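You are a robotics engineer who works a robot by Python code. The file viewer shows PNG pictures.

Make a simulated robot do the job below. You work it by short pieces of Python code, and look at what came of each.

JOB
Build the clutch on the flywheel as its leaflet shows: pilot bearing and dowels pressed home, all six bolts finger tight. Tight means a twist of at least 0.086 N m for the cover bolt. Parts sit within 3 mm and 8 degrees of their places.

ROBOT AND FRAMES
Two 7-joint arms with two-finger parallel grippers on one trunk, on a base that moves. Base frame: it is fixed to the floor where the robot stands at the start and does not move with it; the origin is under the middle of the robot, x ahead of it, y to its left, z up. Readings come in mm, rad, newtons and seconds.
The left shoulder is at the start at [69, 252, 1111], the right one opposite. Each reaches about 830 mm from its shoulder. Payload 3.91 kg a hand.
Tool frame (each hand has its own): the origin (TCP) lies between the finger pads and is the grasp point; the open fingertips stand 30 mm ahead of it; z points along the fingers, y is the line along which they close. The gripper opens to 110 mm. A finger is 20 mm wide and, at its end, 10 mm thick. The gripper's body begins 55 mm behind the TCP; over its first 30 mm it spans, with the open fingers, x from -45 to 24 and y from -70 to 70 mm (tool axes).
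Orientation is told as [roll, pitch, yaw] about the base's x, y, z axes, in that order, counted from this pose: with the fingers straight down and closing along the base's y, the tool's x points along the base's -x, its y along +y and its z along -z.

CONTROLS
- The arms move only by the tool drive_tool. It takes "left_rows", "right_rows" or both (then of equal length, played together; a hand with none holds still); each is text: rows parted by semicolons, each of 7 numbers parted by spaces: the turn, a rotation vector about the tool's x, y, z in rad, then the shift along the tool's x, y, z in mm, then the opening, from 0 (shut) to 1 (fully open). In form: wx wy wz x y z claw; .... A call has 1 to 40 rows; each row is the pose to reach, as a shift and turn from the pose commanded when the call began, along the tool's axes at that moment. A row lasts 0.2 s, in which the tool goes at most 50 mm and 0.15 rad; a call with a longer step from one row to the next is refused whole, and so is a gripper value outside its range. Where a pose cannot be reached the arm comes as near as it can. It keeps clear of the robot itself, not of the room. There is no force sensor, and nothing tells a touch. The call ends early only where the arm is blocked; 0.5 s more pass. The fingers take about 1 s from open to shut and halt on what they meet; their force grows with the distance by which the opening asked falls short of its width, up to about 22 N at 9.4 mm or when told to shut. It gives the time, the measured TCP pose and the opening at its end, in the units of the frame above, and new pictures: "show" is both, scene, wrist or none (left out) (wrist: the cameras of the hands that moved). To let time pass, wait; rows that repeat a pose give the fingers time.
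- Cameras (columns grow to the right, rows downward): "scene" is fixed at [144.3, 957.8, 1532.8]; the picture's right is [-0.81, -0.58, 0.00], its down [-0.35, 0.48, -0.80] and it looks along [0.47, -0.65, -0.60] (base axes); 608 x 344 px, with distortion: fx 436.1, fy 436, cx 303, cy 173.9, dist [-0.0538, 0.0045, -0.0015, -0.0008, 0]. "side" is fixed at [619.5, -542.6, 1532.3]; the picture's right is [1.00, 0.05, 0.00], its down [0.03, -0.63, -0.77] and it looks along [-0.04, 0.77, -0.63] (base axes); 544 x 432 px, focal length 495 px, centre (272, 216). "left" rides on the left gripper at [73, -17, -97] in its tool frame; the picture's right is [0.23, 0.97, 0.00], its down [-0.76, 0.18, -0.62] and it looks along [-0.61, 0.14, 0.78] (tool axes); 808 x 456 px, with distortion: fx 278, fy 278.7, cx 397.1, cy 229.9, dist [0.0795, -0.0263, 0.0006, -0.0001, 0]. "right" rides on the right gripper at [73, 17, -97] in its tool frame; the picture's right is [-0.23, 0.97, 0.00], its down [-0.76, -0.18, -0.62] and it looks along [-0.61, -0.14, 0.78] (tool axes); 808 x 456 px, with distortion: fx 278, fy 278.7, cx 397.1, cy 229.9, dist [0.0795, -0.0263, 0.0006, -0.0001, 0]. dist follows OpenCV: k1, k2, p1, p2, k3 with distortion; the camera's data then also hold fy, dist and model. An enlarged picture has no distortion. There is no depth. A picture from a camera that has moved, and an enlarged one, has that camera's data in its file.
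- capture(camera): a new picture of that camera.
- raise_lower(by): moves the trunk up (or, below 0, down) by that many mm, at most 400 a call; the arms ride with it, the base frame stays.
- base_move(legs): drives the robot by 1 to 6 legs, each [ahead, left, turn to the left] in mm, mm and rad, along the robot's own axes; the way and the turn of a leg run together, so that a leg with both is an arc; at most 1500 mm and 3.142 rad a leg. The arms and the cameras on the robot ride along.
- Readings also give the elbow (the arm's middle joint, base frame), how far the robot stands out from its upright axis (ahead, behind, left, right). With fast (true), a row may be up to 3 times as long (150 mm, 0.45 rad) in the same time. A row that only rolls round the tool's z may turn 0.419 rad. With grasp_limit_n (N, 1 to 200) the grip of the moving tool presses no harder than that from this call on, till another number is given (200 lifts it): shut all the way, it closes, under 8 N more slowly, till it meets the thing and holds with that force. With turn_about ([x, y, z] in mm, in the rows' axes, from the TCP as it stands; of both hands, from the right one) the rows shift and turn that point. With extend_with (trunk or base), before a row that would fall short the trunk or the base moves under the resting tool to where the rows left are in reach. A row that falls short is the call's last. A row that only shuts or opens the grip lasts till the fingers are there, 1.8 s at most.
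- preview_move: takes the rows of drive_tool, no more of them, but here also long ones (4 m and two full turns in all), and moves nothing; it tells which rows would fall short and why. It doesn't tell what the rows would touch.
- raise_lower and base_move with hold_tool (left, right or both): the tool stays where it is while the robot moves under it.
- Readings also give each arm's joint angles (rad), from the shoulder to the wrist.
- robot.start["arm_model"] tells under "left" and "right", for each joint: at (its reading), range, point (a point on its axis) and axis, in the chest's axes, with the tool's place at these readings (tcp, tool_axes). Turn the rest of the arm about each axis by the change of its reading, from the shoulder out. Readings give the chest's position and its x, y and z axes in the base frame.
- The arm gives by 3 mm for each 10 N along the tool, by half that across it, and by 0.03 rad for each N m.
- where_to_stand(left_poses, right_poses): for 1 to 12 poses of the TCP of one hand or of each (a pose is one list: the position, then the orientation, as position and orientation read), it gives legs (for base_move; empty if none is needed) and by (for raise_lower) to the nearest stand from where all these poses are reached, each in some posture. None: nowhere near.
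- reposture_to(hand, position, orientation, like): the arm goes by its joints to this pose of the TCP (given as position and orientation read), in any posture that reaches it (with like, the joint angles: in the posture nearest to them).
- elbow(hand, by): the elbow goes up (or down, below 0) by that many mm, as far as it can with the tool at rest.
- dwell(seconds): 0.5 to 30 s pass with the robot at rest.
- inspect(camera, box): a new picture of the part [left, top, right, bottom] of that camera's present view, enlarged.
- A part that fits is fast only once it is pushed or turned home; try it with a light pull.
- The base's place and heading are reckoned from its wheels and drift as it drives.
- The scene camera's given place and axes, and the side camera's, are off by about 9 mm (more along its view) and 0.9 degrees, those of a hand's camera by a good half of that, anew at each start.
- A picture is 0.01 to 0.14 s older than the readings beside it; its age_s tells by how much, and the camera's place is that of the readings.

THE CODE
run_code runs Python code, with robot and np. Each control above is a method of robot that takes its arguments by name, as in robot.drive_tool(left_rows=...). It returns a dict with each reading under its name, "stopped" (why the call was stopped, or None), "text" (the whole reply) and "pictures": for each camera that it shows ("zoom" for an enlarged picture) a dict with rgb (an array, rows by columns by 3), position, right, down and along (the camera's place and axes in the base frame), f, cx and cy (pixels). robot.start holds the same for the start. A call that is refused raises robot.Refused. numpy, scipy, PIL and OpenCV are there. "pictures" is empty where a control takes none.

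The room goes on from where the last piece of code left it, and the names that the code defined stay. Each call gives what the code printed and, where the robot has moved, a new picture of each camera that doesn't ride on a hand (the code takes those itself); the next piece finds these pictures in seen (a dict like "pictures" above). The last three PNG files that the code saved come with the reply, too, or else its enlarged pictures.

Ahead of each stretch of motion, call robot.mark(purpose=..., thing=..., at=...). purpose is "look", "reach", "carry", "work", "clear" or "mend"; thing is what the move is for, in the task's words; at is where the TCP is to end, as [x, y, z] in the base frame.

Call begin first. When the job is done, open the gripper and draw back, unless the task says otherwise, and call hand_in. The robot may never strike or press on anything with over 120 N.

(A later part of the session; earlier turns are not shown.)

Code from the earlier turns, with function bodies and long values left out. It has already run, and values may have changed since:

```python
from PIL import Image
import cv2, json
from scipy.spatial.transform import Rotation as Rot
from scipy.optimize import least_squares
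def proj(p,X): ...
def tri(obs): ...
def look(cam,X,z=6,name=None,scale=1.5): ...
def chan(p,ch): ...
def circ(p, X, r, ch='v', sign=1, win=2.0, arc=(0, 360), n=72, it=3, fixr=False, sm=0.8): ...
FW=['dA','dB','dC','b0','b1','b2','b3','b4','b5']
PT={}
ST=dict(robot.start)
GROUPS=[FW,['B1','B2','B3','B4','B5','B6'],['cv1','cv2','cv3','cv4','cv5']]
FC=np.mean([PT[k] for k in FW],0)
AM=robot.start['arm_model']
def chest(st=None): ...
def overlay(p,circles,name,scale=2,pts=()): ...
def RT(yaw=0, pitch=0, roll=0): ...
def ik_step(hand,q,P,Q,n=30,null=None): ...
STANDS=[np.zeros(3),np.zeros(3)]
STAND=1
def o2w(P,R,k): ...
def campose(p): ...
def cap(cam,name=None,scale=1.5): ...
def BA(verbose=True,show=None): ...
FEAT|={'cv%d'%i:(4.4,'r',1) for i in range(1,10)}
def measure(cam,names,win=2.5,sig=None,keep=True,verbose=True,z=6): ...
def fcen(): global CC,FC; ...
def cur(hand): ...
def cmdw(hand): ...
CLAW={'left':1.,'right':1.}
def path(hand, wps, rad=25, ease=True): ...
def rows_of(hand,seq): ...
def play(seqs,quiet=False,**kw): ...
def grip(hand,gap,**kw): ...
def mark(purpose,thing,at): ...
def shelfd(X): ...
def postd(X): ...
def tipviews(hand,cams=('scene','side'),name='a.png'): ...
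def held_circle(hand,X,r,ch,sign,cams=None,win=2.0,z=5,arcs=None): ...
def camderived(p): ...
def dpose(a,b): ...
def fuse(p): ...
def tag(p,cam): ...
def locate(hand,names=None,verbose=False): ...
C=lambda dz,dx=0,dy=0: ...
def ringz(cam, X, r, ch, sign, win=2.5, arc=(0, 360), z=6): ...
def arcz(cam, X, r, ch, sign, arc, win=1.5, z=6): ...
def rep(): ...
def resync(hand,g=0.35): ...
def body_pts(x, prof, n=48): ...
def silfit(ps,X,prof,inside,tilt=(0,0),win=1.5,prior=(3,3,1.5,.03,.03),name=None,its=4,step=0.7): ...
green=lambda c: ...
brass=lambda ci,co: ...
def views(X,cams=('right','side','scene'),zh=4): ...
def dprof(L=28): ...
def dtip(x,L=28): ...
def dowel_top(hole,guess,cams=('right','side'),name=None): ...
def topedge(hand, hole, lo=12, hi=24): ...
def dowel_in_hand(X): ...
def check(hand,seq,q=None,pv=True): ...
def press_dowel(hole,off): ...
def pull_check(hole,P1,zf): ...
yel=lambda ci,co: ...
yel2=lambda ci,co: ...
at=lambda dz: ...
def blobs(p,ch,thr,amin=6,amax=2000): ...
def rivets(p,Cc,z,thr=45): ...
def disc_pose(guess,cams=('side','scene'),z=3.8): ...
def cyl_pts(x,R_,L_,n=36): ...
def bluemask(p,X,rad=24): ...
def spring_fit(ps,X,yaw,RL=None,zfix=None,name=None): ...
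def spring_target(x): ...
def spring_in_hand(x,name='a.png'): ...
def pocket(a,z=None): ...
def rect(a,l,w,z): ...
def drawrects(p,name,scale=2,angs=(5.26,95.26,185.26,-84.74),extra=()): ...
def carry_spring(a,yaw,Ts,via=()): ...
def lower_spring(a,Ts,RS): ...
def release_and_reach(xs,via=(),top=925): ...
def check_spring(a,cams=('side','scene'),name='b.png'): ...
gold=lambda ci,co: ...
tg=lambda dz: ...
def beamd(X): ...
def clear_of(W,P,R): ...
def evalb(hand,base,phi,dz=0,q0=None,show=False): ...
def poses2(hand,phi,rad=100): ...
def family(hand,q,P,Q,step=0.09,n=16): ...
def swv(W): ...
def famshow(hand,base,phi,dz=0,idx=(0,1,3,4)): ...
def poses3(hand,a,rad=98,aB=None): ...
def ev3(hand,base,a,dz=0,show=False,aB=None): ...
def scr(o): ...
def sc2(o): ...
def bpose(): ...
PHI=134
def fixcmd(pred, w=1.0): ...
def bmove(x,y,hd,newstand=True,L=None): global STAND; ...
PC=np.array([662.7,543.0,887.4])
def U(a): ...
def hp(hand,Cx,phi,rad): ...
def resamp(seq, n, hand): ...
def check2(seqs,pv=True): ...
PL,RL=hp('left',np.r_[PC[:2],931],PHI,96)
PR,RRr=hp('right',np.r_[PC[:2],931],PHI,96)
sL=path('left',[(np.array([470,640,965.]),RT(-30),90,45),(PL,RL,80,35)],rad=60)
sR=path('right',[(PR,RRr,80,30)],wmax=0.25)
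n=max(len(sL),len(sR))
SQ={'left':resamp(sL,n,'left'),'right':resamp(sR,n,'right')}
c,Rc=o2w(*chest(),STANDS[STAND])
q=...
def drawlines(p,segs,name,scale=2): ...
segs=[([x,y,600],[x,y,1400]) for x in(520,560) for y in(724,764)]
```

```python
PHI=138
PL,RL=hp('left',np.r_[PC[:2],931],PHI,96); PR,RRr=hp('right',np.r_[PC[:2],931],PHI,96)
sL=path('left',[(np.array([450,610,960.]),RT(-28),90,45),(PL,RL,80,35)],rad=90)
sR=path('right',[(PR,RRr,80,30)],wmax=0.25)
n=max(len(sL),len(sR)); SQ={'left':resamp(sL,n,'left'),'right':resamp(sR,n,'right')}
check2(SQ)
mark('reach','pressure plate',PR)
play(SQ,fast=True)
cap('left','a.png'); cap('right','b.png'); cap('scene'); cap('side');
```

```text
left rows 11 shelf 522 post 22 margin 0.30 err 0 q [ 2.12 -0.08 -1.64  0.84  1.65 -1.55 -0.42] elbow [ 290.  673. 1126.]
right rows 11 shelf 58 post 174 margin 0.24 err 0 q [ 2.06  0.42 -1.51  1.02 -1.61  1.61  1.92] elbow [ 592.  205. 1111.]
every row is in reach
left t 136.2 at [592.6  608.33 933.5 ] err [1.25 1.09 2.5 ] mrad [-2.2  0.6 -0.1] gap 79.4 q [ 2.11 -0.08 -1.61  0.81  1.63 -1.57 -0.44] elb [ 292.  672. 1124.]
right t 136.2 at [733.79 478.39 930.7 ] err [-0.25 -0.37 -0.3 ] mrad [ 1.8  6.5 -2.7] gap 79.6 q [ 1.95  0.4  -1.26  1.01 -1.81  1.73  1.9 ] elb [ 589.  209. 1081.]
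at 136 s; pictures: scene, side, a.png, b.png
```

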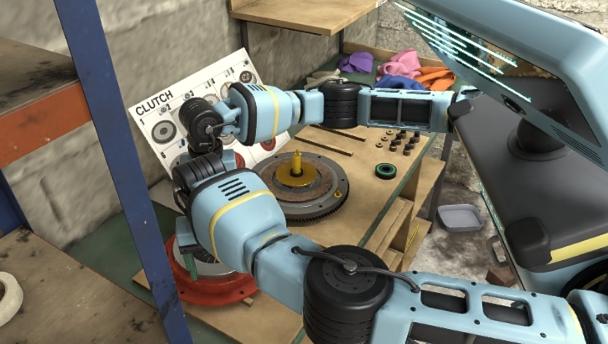

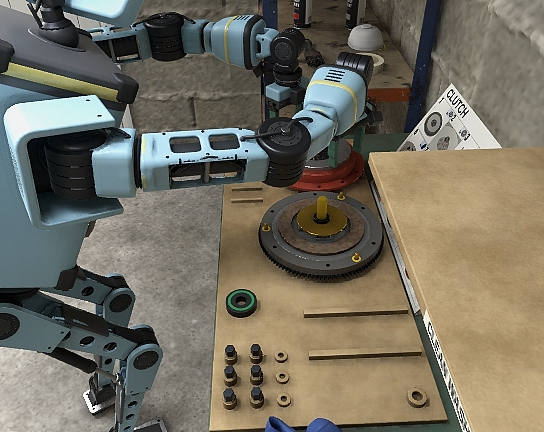

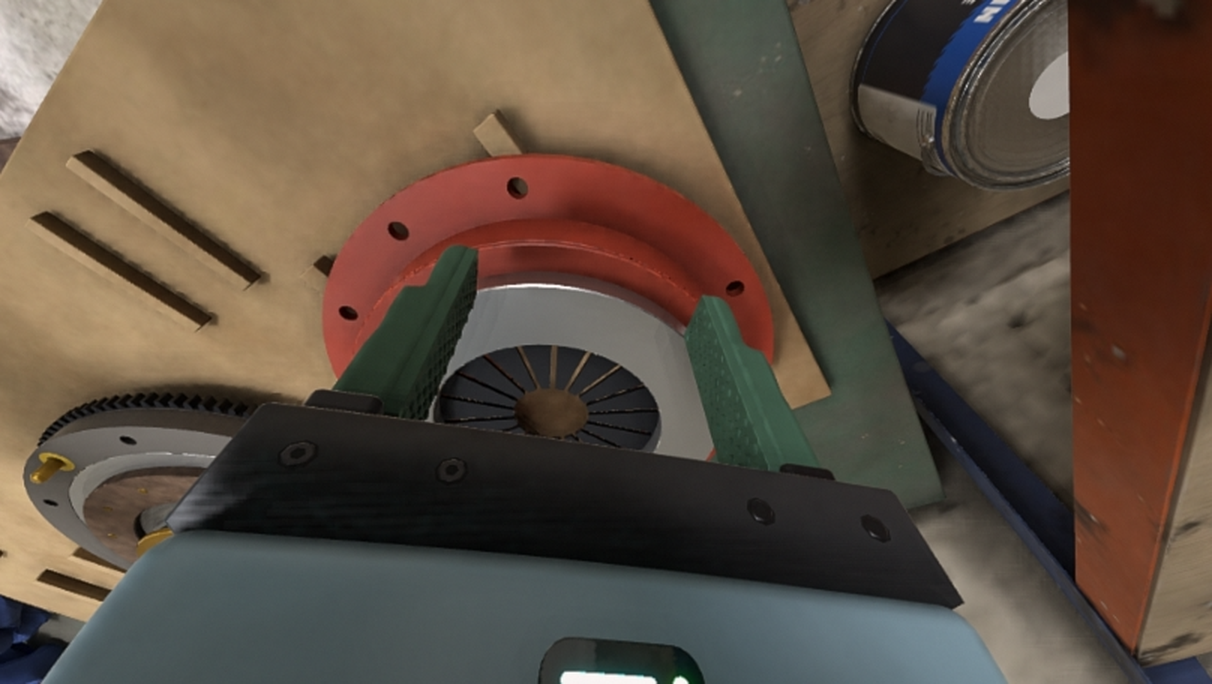

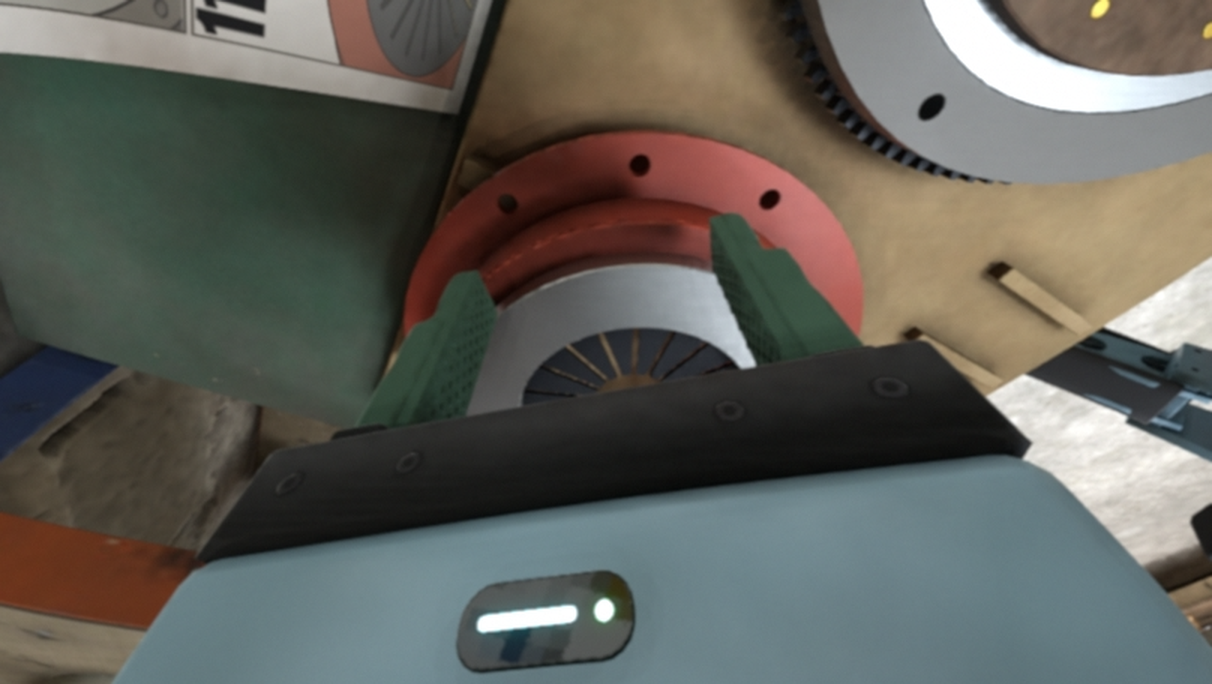

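```python
CVA={'cv1':-84.7,'cv2':-54.7,'cv6':-24.7,'cv7':35.3,'cv8':65.3,'cv9':95.3,'cv3':155.3,'cv4':185.3,'cv5':215.3}
def fitring(names,ang):
    f=lambda x:np.concatenate([x[:2]+x[3]*U(ang[n]+x[2])[:2]-PT[n][:2] for n in names])
    s=least_squares(f,[*np.mean([PT[n][:2] for n in names],0),0,115.3]); return s.x,s.fun
x,e=fitring(['cv1','cv2','cv4','cv5'],CVA); print(x,e)
for n in('cv3','cv6','cv7','cv8','cv9'): PT[n]=np.r_[x[:2]+x[3]*U(CVA[n]+x[2])[:2],848.9]
print(GROUPS)
mL=measure('left',['cv3','cv4','cv5','cv9','b0','dC','b5'],keep=True)
mR=measure('right',['cv1','cv2','cv6','b1'],keep=True)
mS=measure('side',['cv1','cv2','cv6','cv5'],keep=False)
```

```text
[662.91 543.4    0.05 115.86] [-0.07  0.    0.03  0.03  0.03  0.06  0.   -0.09]
[['dA', 'dB', 'dC', 'b0', 'b1', 'b2', 'b3', 'b4', 'b5'], ['B1', 'B2', 'B3', 'B4', 'B5', 'B6'], ['cv1', 'cv2', 'cv3', 'cv4', 'cv5', 'cv6', 'cv7', 'cv8', 'cv9']]
  left cv3 d [ 1.26 -0.11] r 4.63 mad 0.02 good 0.96 
  left cv4 d [ 1.21 -0.44] r 4.63 mad 0.02 good 0.97 
  left cv5 d [ 1.35 -0.98] r 4.64 mad 0.02 good 1.00 
  left cv9 d [2.09 0.36] r 4.65 mad 0.02 good 0.85 
  left b0 d [ 1.42 -1.91] r 4.21 mad 0.02 good 1.00 
  left dC d [ 1.53 -2.36] r 8.83 mad 0.03 good 0.85 
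  left b5 d [ 1.68 -2.49] r 4.20 mad 0.03 good 1.00 
  right cv1 d [0.62 1.28] r 3.06 mad 0.16 good 0.61 REJ
  right cv2 d [0.1  0.85] r 3.81 mad 0.16 good 0.81 REJ
  right cv6 d [-0.45  0.1 ] r 3.63 mad 0.18 good 0.69 REJ
  right b1 d [-1.14  1.51] r 4.21 mad 0.02 good 1.00 
  side cv1 d [-0.13  0.06] r 4.54 mad 0.03 good 1.00 
  side cv2 d [0.02 0.02] r 4.54 mad 0.04 good 1.00 
  side cv6 d [ 0.14 -0.21] r 4.44 mad 0.09 good 1.00 
  side cv5 d [ 0.53 -1.07] r 4.80 mad 0.13 good 0.46 REJ
at 136 s; pictures: 1072_zoom.png, 1073_zoom.png, 1074_zoom.png
```

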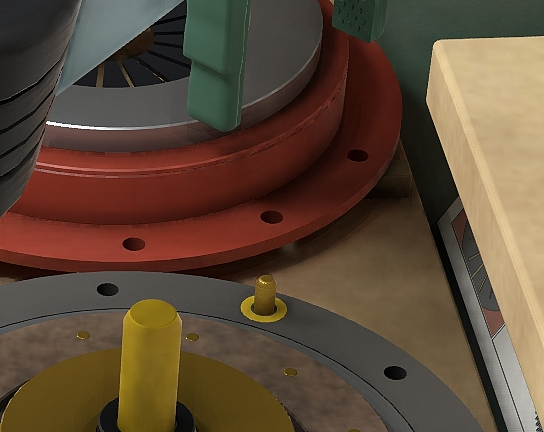

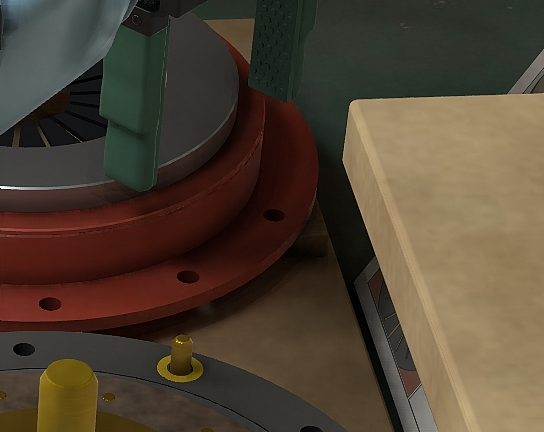

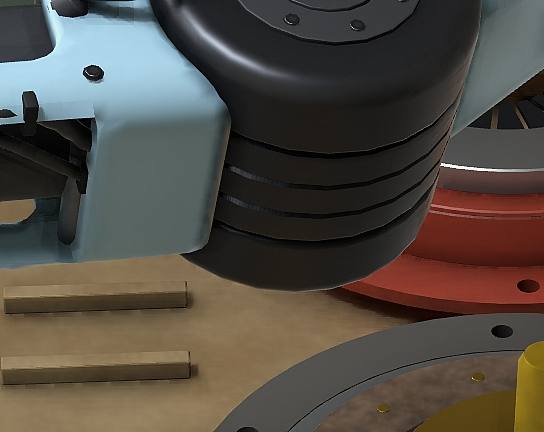

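```python
_chan0=chan
def chan(p,ch):
    if ch=='R': return p['rgb'][...,0].astype(float)
    return _chan0(p,ch)
for n in CVA: FEAT[n]=(4.5,'R',1)
mR=measure('right',['cv1','cv2','cv6','b1'],keep=True)
mL=measure('left',['cv3','cv4','cv5','cv9'],keep=True)
mS=measure('side',['cv1','cv2','cv6'],keep=True)
BA(show=list(CVA))
print(fcen())
x,e=fitring(['cv1','cv2','cv3','cv4','cv5','cv6'],CVA); print(x,e)
FWA={'dA':65.3,'dB':-54.7,'dC':185.3,'b0':155.3,'b1':95.3,'b2':35.3,'b3':-24.7,'b4':-84.7,'b5':-144.7}
print(fitring(FW,FWA))
X=np.r_[x[:2],887.4]
pl=look('left',X+U(PHI)*50,2.2); pr=look('right',X-U(PHI)*50,2.2); pd_=look('side',X,6)
overlay(pl,[(*X,60),(*X,90),(*X[:2],875.4,90),(*X[:2],875.4,102),(*X[:2],848.9,102)],'a.png',1.5)
overlay(pr,[(*X,60),(*X,90),(*X[:2],875.4,90),(*X[:2],875.4,102),(*X[:2],848.9,102)],'b.png',1.5)
overlay(pd_,[(*X,60),(*X,90),(*X[:2],875.4,90),(*X[:2],875.4,102),(*X[:2],848.9,102)],'c.png',2);
```

```text
right cv1 d [-1.07  1.59] r 4.59 mad 0.02 good 1.00 
  right cv2 d [0.1  0.85] r 3.81 mad 0.16 good 0.81 REJ
  right cv6 d [-0.42  1.24] r 4.57 mad 0.03 good 0.79 
  right b1 d [-1.14  1.51] r 4.21 mad 0.02 good 1.00 
  left cv3 d [ 1.28 -0.11] r 4.65 mad 0.02 good 1.00 
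  left cv4 d [ 1.21 -0.43] r 4.64 mad 0.02 good 1.00 
  left cv5 d [ 1.35 -0.97] r 4.64 mad 0.02 good 1.00 
  left cv9 d [2.08 0.36] r 4.65 mad 0.02 good 0.90 
  side cv1 d [-0.05  0.08] r 4.56 mad 0.03 good 1.00 
  side cv2 d [0.09 0.05] r 4.56 mad 0.04 good 1.00 
  side cv6 d [ 0.17 -0.1 ] r 4.45 mad 0.07 good 0.99 
scene [ 6.92 -6.3   5.66] [-0.3  -0.74  0.07] rms 0.11
side [-2.   -3.44 -6.53] [ 0.61 -0.26  0.72] rms 0.20
left [ 2.73 -4.03 -7.71] [-0.31 -0.03  0.36] 
right [-0.5   5.42 -4.9 ] [-0.29  0.05  0.33] 
stands [array([ 0.63, -0.77,  4.91]), array([0.24, 0.47, 7.25])]
('left', 0.0) [ 0.06  0.08 -0.4  -0.69 -0.88  0.08] rms 0.22
('left', 136.2) [-0.56  0.29 -0.68  0.23  0.32 -0.85] rms 0.04
('right', 0.0) [-0.02 -0.02 -0.2   0.53 -0.24 -0.45] rms 0.16
('right', 8.8) [-0.14  0.15 -0.04  0.73 -0.84 -0.8 ] rms 0.04
('right', 12.7) [ 0.24  0.48 -0.19  0.43  0.39 -0.82] rms 0.05
('right', 14.7) [ 0.13 -0.57 -0.24 -0.2  -0.18 -0.03] rms 0.02
('right', 17.4) [-0.6  -0.5   0.29 -0.15  0.39  0.1 ] rms 0.01
('right', 26.3) [ 0.37  0.44  1.18  0.1  -0.21  0.13] rms 0.01
('right', 133.4) [ 0.    0.48  0.47  0.02 -0.43 -0.81] rms 0.09
('right', 136.2) [ 0.55 -0.77 -0.25 -0.37 -0.82  1.68] rms 0.02
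cv1 [673.62 427.82 849.21] sd [0.72 0.7  0.27] err [0.12 0.12 0.24 0.31 0.04 0.06]
cv2 [729.73 448.62 849.2 ] sd [0.77 0.76 0.27] err [0.1  0.05 0.07]
cv3 [557.74 591.53 849.21] sd [0.88 0.73 0.27] err [0.05 0.02]
cv4 [547.54 532.41 849.2 ] sd [0.8  0.68 0.27] err [0.73 0.09 0.03]
cv5 [568.32 476.23 849.23] sd [0.74 0.65 0.27] err [0.02 0.02 0.06 0.06 0.07]
cv6 [768.2  494.59 849.21] sd [0.83 0.84 0.27] err [0.02 0.04]
[672.05 259.58 865.14]
[662.91 543.1   -0.02 115.82] [-0.05 -0.05  0.08 -0.07 -0.03  0.01  0.05  0.04  0.04 -0.02 -0.08  0.08]
(array([672.05, 259.58,  -0.04, 115.77]), array([ 0.04, -0.01,  0.03,  0.02,  0.03, -0.  , -0.05, -0.02, -0.05, -0.02,  0.02, -0.05,  0.01,  0.03, -0.01, -0.01, -0.02,  0.05]))
at 136 s; pictures: a.png, b.png, c.png
```

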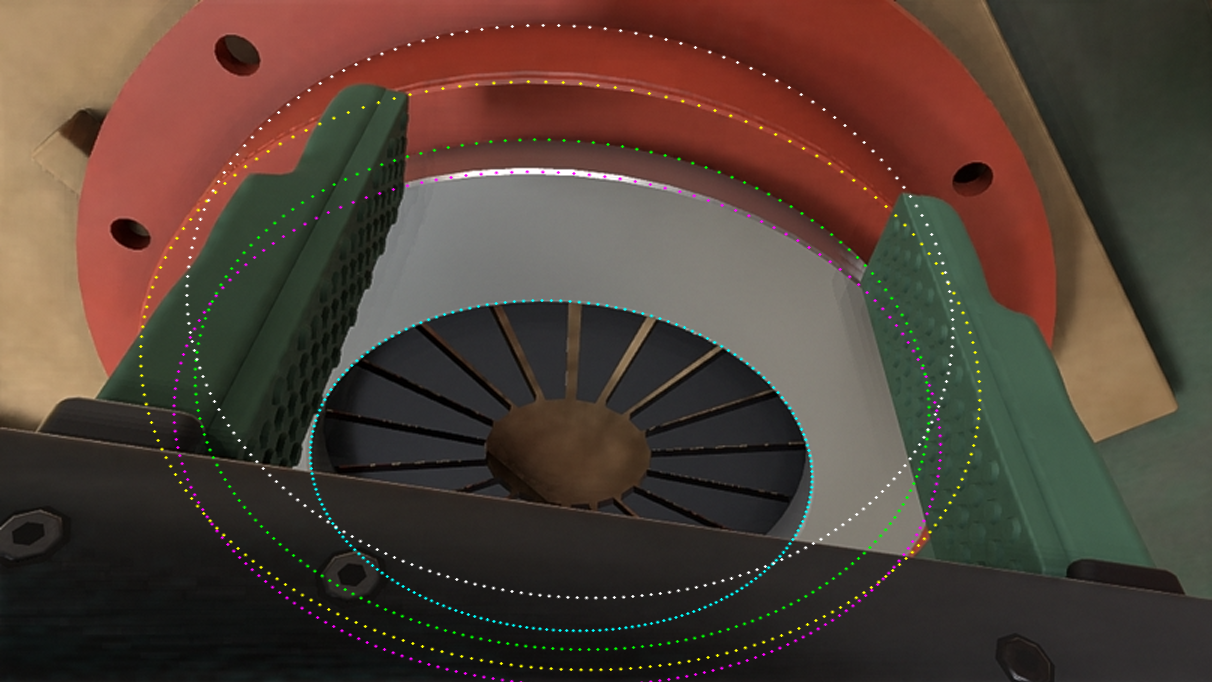

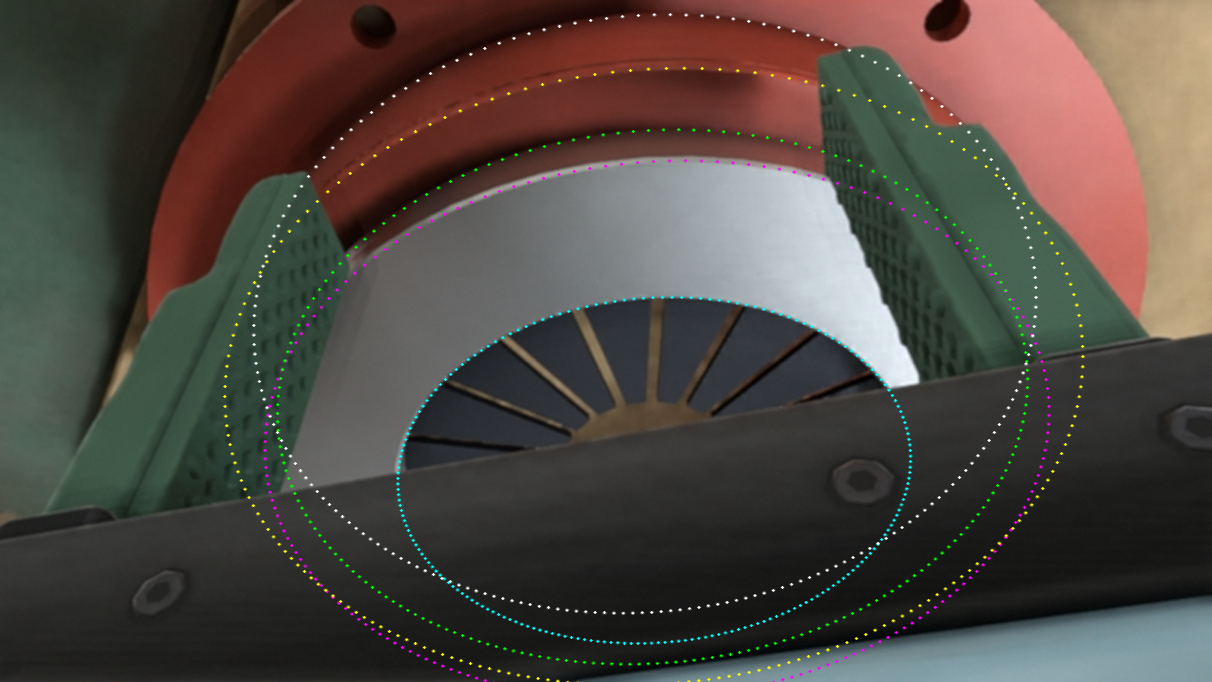

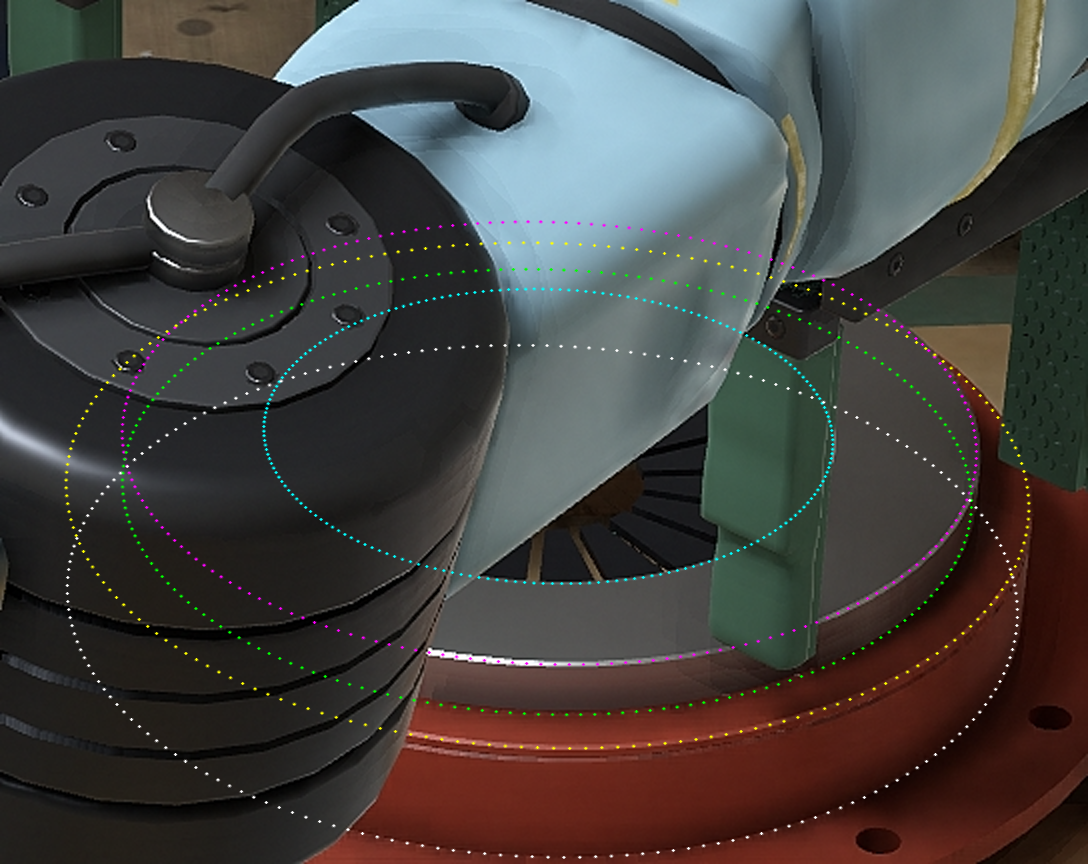

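```python
PC=np.array([662.9,543.1,887.4]); CC=np.array([662.9,543.1,849.2])
for h_ in('left','right'):
    print(h_,dpose(cur(h_),cmdw(h_))); resync(h_,0.5)
def both(Cx,phi,rad,gap): return {h_:(*hp(h_,Cx,phi,rad),gap/110) for h_ in('left','right')}
def seq2(items): return {h_:[it[h_] for it in items] for h_ in('left','right')}
SQ=seq2([both(np.r_[PC[:2],z],PHI,95.5,80) for z in(924,914,907.4)])
play(SQ)
def loc2(nl,nr):
    locate('left',nl); locate('right',nr)
loc2(['cv3','cv4','cv5','cv9','b0','dC','b5'],['cv1','cv2','cv6','b1'])
def rel(Cx):
    for h_ in('left','right'):
        P,R=cur(h_); v=R.T@(Cx-P); tips=[(P+R@[-10,s*40,30])[2] for s in(-1,1)]
        print(h_,'centre in tool',v,'tips z',np.round(tips,1),'gap',ST[h_+'_finger_gap'])
rel(PC)
cap('scene'); cap('side')
look('left',PC+U(PHI)*70,2.2,'a.png'); look('right',PC-U(PHI)*70,2.2,'b.png'); look('side',PC-U(PHI)*70,6,'c.png');
```

```text
left [ 0.56  2.1   1.37 -1.29  1.81 -1.28]
right [ 0.13 -1.26 -1.42  2.    5.16 -0.34]
left t 137.2 at [591.8  608.01 906.4 ] err [-0.12  1.01 -1.  ] mrad [-0.7 -0.7  0.3] gap 79.3 q [ 2.09 -0.08 -1.66  0.82  1.64 -1.52 -0.43] elb [ 293.  674. 1111.]
right t 137.2 at [734.44 479.94 907.4 ] err [0.57 0.74 0.  ] mrad [-4.2 -1.6  0.7] gap 79.6 q [ 1.92  0.39 -1.27  1.   -1.83  1.69  1.9 ] elb [ 588.  208. 1068.]
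located by ['cv3', 'cv4', 'cv5', 'cv9', 'b0', 'dC', 'b5'] d [-0.68 -1.09  0.45  0.53  5.48  1.5 ] rms 0.07 true-cmd [-0.51 -0.11 -0.11 -0.99  5.72  0.68]
located by ['cv1', 'cv6', 'b1'] d [-0.09 -0.29  0.39 -0.71  0.29 -0.26] rms 0.02 true-cmd [-0.31  0.59 -0.28 -3.55 -1.22 -0.3 ]
left centre in tool [-95.88   0.44  19.54] tips z [877.4 877.1] gap 79.3
right centre in tool [-94.94   0.22  19.41] tips z [877.  877.2] gap 79.6
at 137 s; pictures: scene, side, a.png, b.png, c.png
```

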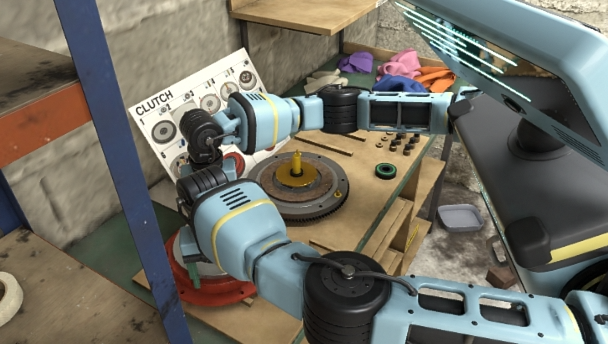

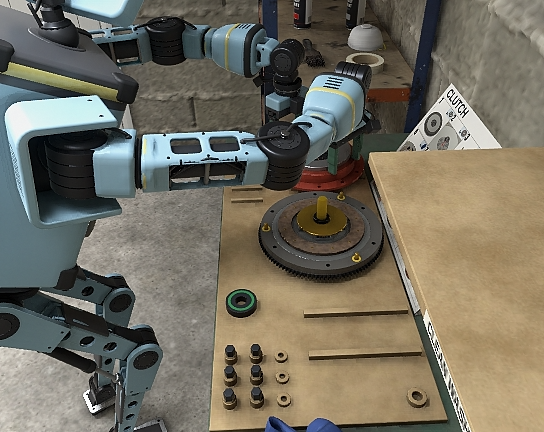

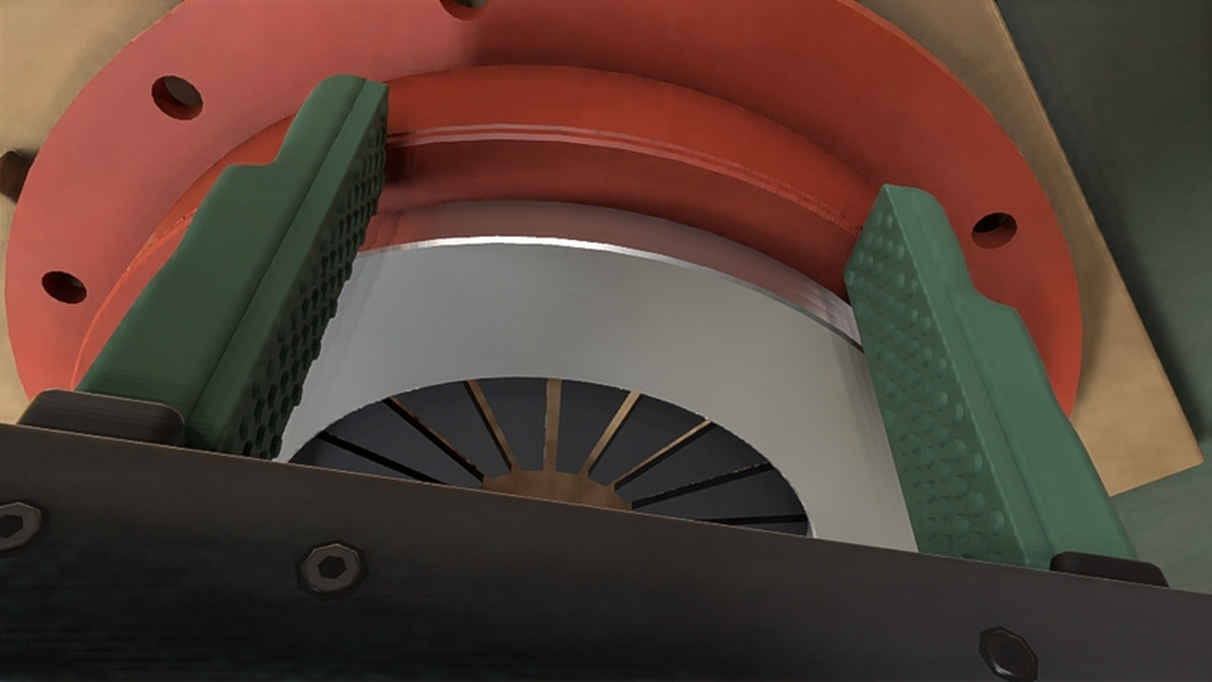

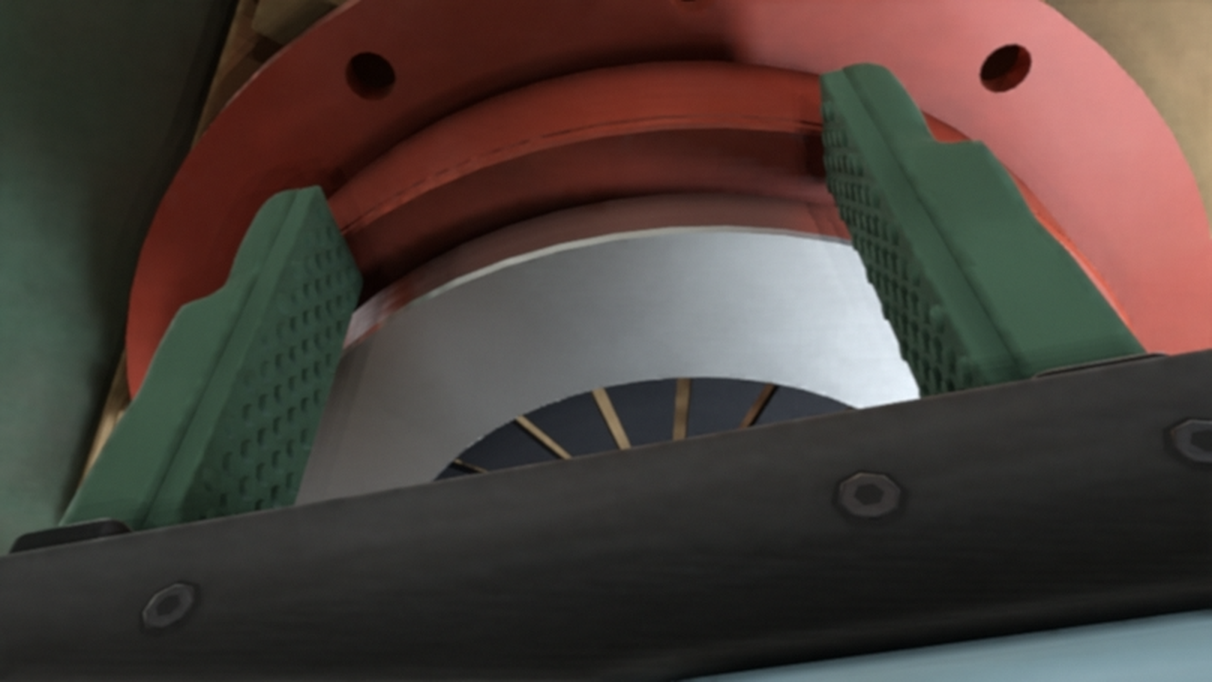

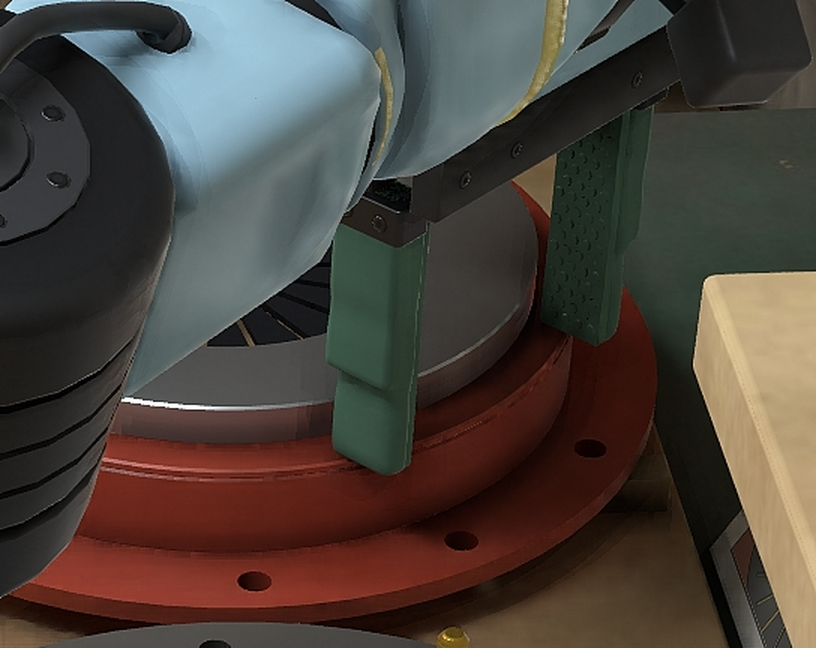

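```python
Z0=907.3; RS=85.0
SQ=seq2([both(np.r_[PC[:2],Z0],PHI,r_,g_) for r_,g_ in((92,80),(88.5,80),(RS,76),(RS,66))])
play(SQ)
loc2(['cv3','cv4','cv5','cv9','b0','dC','b5'],['cv1','cv2','cv6','b1'])
def platefit(X,phi,show=True):
    pl=look('left',X+U(phi)*50,2.2); pr=look('right',X-U(phi)*50,2.2)
    fl=circ(pl,X,60,'v',1,2.5,(phi-80,phi+80)); fr=circ(pr,X,60,'v',1,2.5,(phi+180-55,phi+180+55))
    fl2=circ(pl,X,60,'v',1,2.5,(phi-80,phi+80),fixr=True); fr2=circ(pr,X,60,'v',1,2.5,(phi+180-55,phi+180+55),fixr=True)
    Y,e=tri([(pl,fl2['uv']),(pr,fr2['uv'])])
    print('plate',Y,'e',e,'r',fl['r'],fr['r'],'mad',fl2['mad'],fr2['mad'])
    if show: overlay(pl,[(*Y,60),(*Y,90)],'a.png',1.5); overlay(pr,[(*Y,60),(*Y,90)],'b.png',1.5)
    return Y
Y=platefit(PC,PHI); rel(Y)
```

```text
left t 143.0 at [596.93 605.14 906.9 ] err [-2.77  5.19 -0.4 ] mrad [10.7 13.2  0.3] gap 72.2 q [ 2.08 -0.12 -1.66  0.76  1.63 -1.53 -0.46] elb [ 296.  660. 1110.]
right t 143.0 at [733.33 481.33 907.  ] err [ 7.22 -4.95 -0.3 ] mrad [-19.9 -17.  -14.3] gap 72.5 q [ 1.92  0.38 -1.28  1.   -1.84  1.7   1.93] elb [ 586.  212. 1071.]
located by ['cv3', 'cv4', 'cv5', 'cv9', 'b0'] d [-1.04  0.21  0.4  -0.01  3.15 -0.24] rms 0.08 true-cmd [-4.39  5.14 -0.22  9.57 16.17 -1.93]
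located by ['cv1', 'cv6', 'b1'] d [-0.65 -0.49 -0.05 -0.6   0.21 -0.31] rms 0.02 true-cmd [  6.47  -5.13  -0.47 -17.65 -16.84 -14.36]
plate [664.14 543.24 887.47] e [0.02 0.02] r 59.93918223124892 60.07599340295964 mad 0.04958286337686246 0.03882977935553811
left centre in tool [-92.87   0.3   17.91] tips z [877.1 876.8] gap 72.2
right centre in tool [-92.86   0.88  17.11] tips z [876.5 876.7] gap 72.5
at 152 s; pictures: scene, side, a.png, b.png
```

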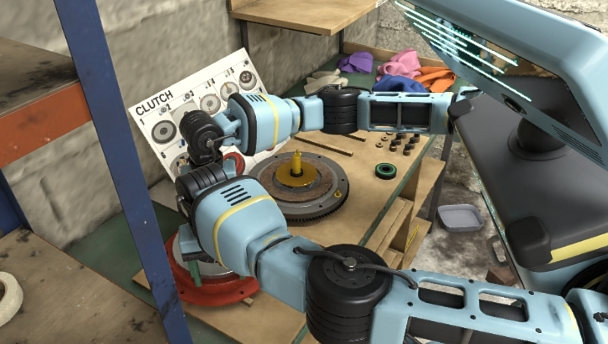

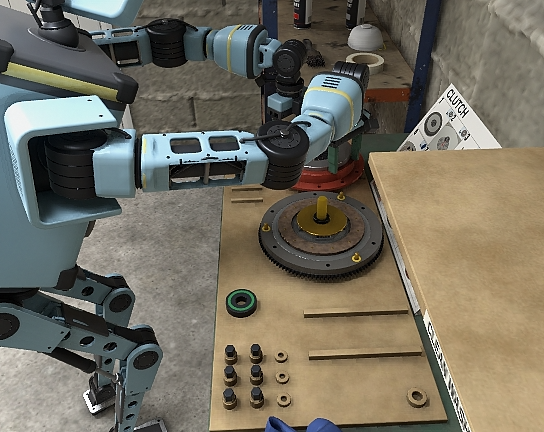

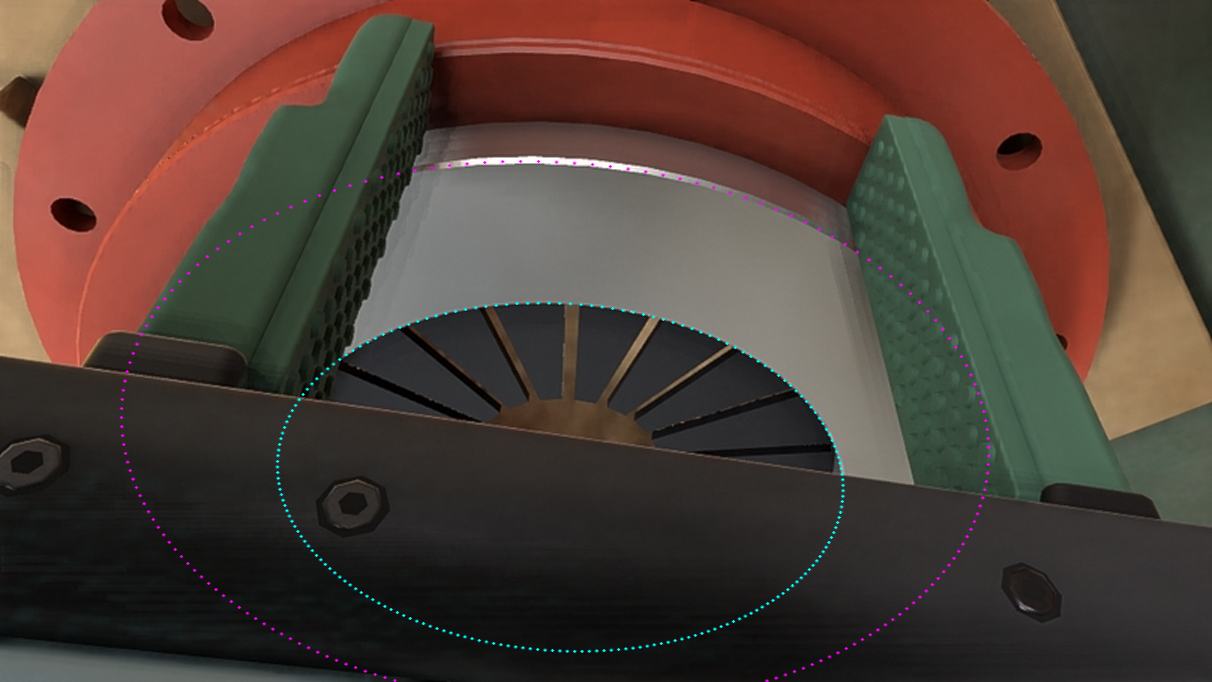

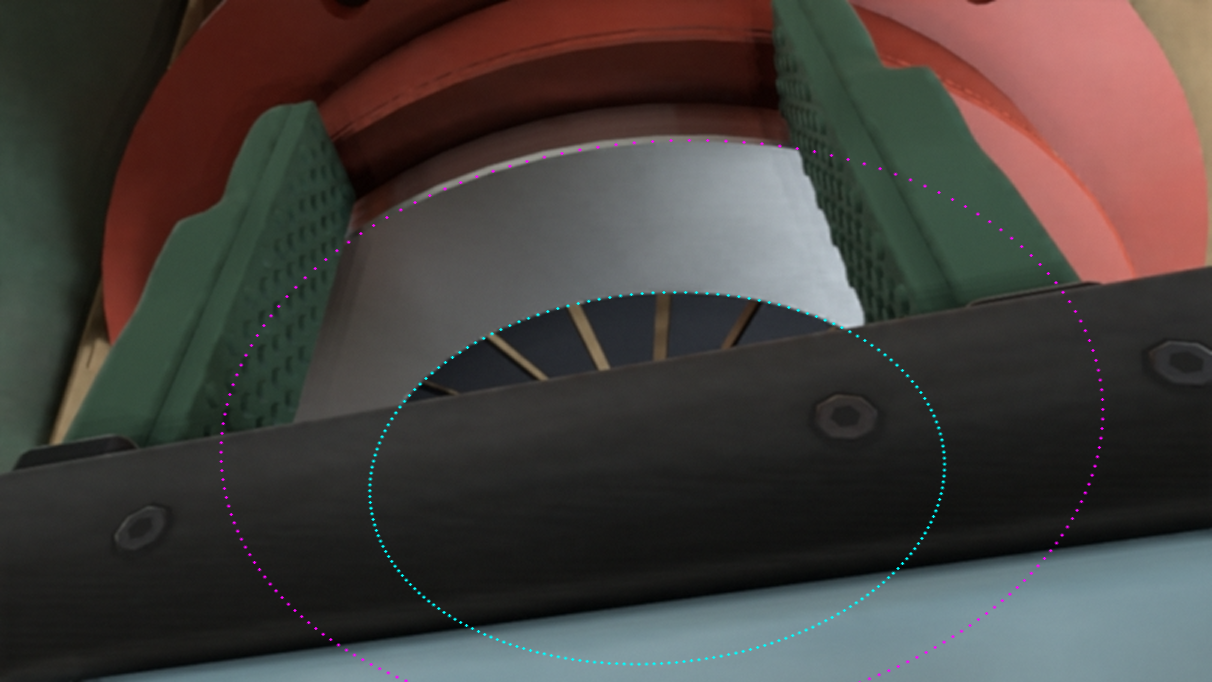

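```python
r=robot.capture(camera='left'); print([k for k in r if k not in('pictures',)]); print({k:r[k] for k in r if 'gap' in k or k=='time' or 'position' in k})
CLAW2=66
SQ=seq2([both(np.r_[PC[:2],Z0+dz],PHI,RS,CLAW2) for dz in(2,5)])
mark('carry','pressure plate',C(39.5)-U(116)*92)
play(SQ)
loc2(['cv3','cv4','cv5','cv9'],['cv1','cv6','b1'])
Y=platefit(Y+[0,0,4],PHI); rel(Y)
```

```text
['stopped', 'text', 'taken']
{}
left t 155.2 at [596.12 606.04 907.  ] err [-3.57  6.09 -5.3 ] mrad [12.7 16.8 -2.7] gap 71.2 q [ 2.09 -0.12 -1.66  0.76  1.63 -1.54 -0.45] elb [ 295.  659. 1115.]
right t 155.2 at [733.63 481.43 907.7 ] err [ 7.52 -4.85 -4.6 ] mrad [-19.8 -18.4 -15.3] gap 71.6 q [ 1.92  0.39 -1.28  1.   -1.84  1.7   1.93] elb [ 586.  212. 1071.]
located by ['cv3', 'cv4', 'cv5', 'cv9'] d [-0.43 -0.07 -0.37 -0.66  2.62  3.48] rms 0.06 true-cmd [-4.01  6.02 -5.02 12.3  18.06  0.89]
located by ['cv1', 'cv6', 'b1'] d [ 0.23  0.   -0.08  0.31 -0.47  2.17] rms 0.02 true-cmd [  7.2   -4.62  -5.23 -17.69 -18.08 -12.53]
plate [664.62 543.97 889.1 ] e [0.02 0.02] r 58.073571742730934 58.344959252775546 mad 0.1475495808242755 0.11856981734990768
left centre in tool [-93.08  -0.03  16.17] tips z [877.2 877. ] gap 71.2
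right centre in tool [-93.17   0.73  15.62] tips z [876.8 876.9] gap 71.6
at 155 s; pictures: scene, side, a.png, b.png
```

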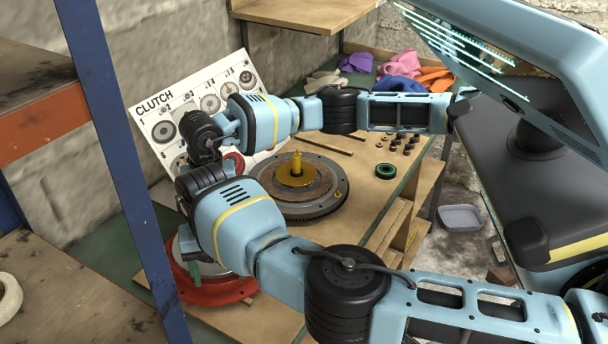

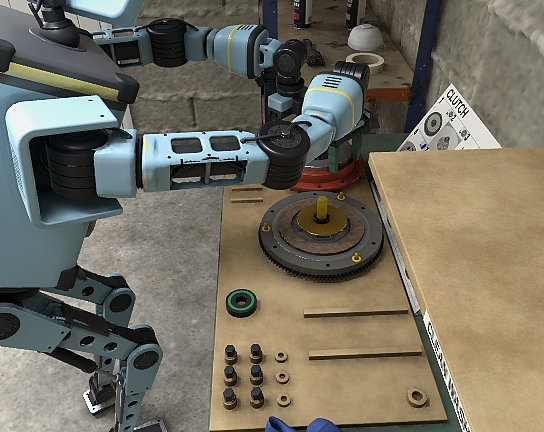

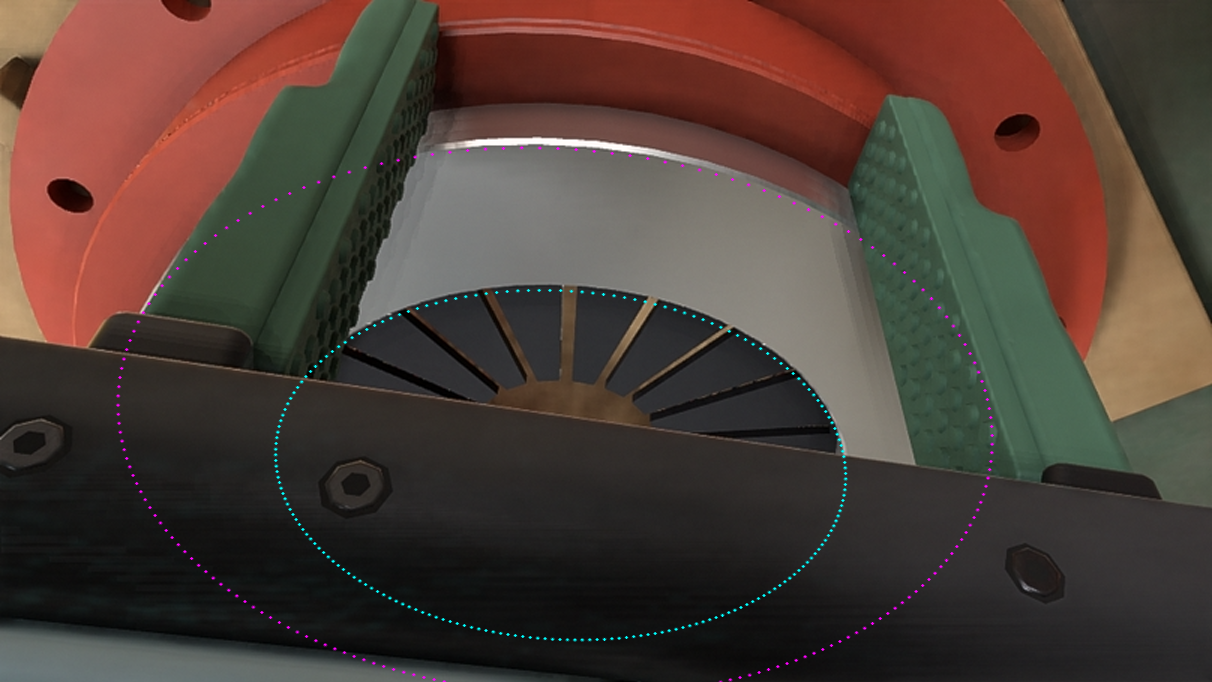

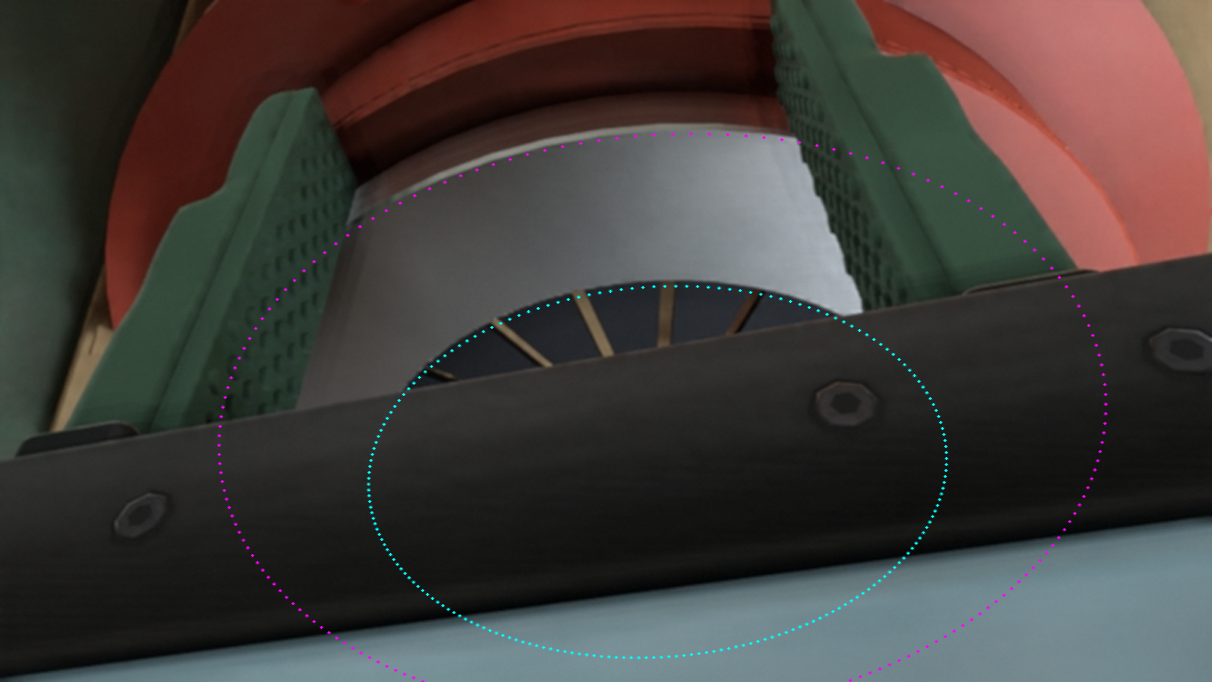

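```python
Y=platefit(np.array([664.2,543.3,887.5]),PHI,False); rel(Y)
cap('side'); cap('scene')
m=measure('side',['cv1','cv2','cv6'],keep=False); m=measure('scene',['cv3','cv4','cv5'],keep=False)
look('side',PC-U(PHI)*70,6,'c.png',2); look('scene',PC+U(PHI)*70,6,'a.png',2)
print(ST['chest position'],ST['chest axes'],ST['text'] if 'text' in ST else '')
```

```text
plate [664.72 544.01 887.52] e [0.07 0.07] r 60.015235804088846 60.22024975017506 mad 0.059442798089872184 0.04188275784564155
left centre in tool [-93.16   0.08  17.75] tips z [877.2 877. ] gap 71.2
right centre in tool [-93.16   0.63  17.2 ] tips z [876.8 876.9] gap 71.6
  side cv1 d [-0.06  0.09] r 4.54 mad 0.03 good 1.00 
  side cv2 d [0.06 0.03] r 4.55 mad 0.04 good 1.00 
  side cv6 d [0.01 0.08] r 4.47 mad 0.07 good 0.99 
  scene cv3 d [ 0.06 -0.  ] r 4.55 mad 0.03 good 1.00 
  scene cv4 d [-1.05 -0.15] r 4.29 mad 0.22 good 0.40 REJ
  scene cv5 d [1.92 0.24] r 3.53 mad 0.16 good 0.58 REJ
[115.0, 318.6, 1120.6] [[0.7267, 0.4872, -0.4843], [-0.5568, 0.8307, 0.0002], [0.4024, 0.2696, 0.8749]] time: 155.2
left_position: [598.4, 606.1, 907.0]
left_orientation: [-0.002, 0.021, -0.743]
left_finger_gap: 71.2
left_joint angles: [2.086, -0.117, -1.655, 0.763, 1.63, -1.538, -0.454]
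left_elbow: [295.2, 659.0, 1114.8]
right_position: [735.0, 480.5, 907.7]
right_orientation: [0.002, 0.027, 2.386]
right_finger_gap: 71.6
right_joint angles: [1.92, 0.386, -1.279, 1.005, -1.843, 1.696, 1.925]
right_elbow: [586.1, 212.5, 1070.8]
left joints allow a turn about the tool's z of: [2.443, -3.491]
right joints allow a turn about the tool's z of: [1.047, -4.887]
trunk travel left (down, up): [-377.0, 137.0]
robot x, y, heading: [71.3, 289.0, 0.586]
stands out: [718.0, 299.0, 313.0, 427.0]
chest position: [115.0, 318.6, 1120.6]
chest axes: [[0.7267, 0.4872, -0.4843], [-0.5568, 0.8307, 0.0002], [0.4024, 0.2696, 0.8749]]
at 155 s; pictures: c.png, a.png
```

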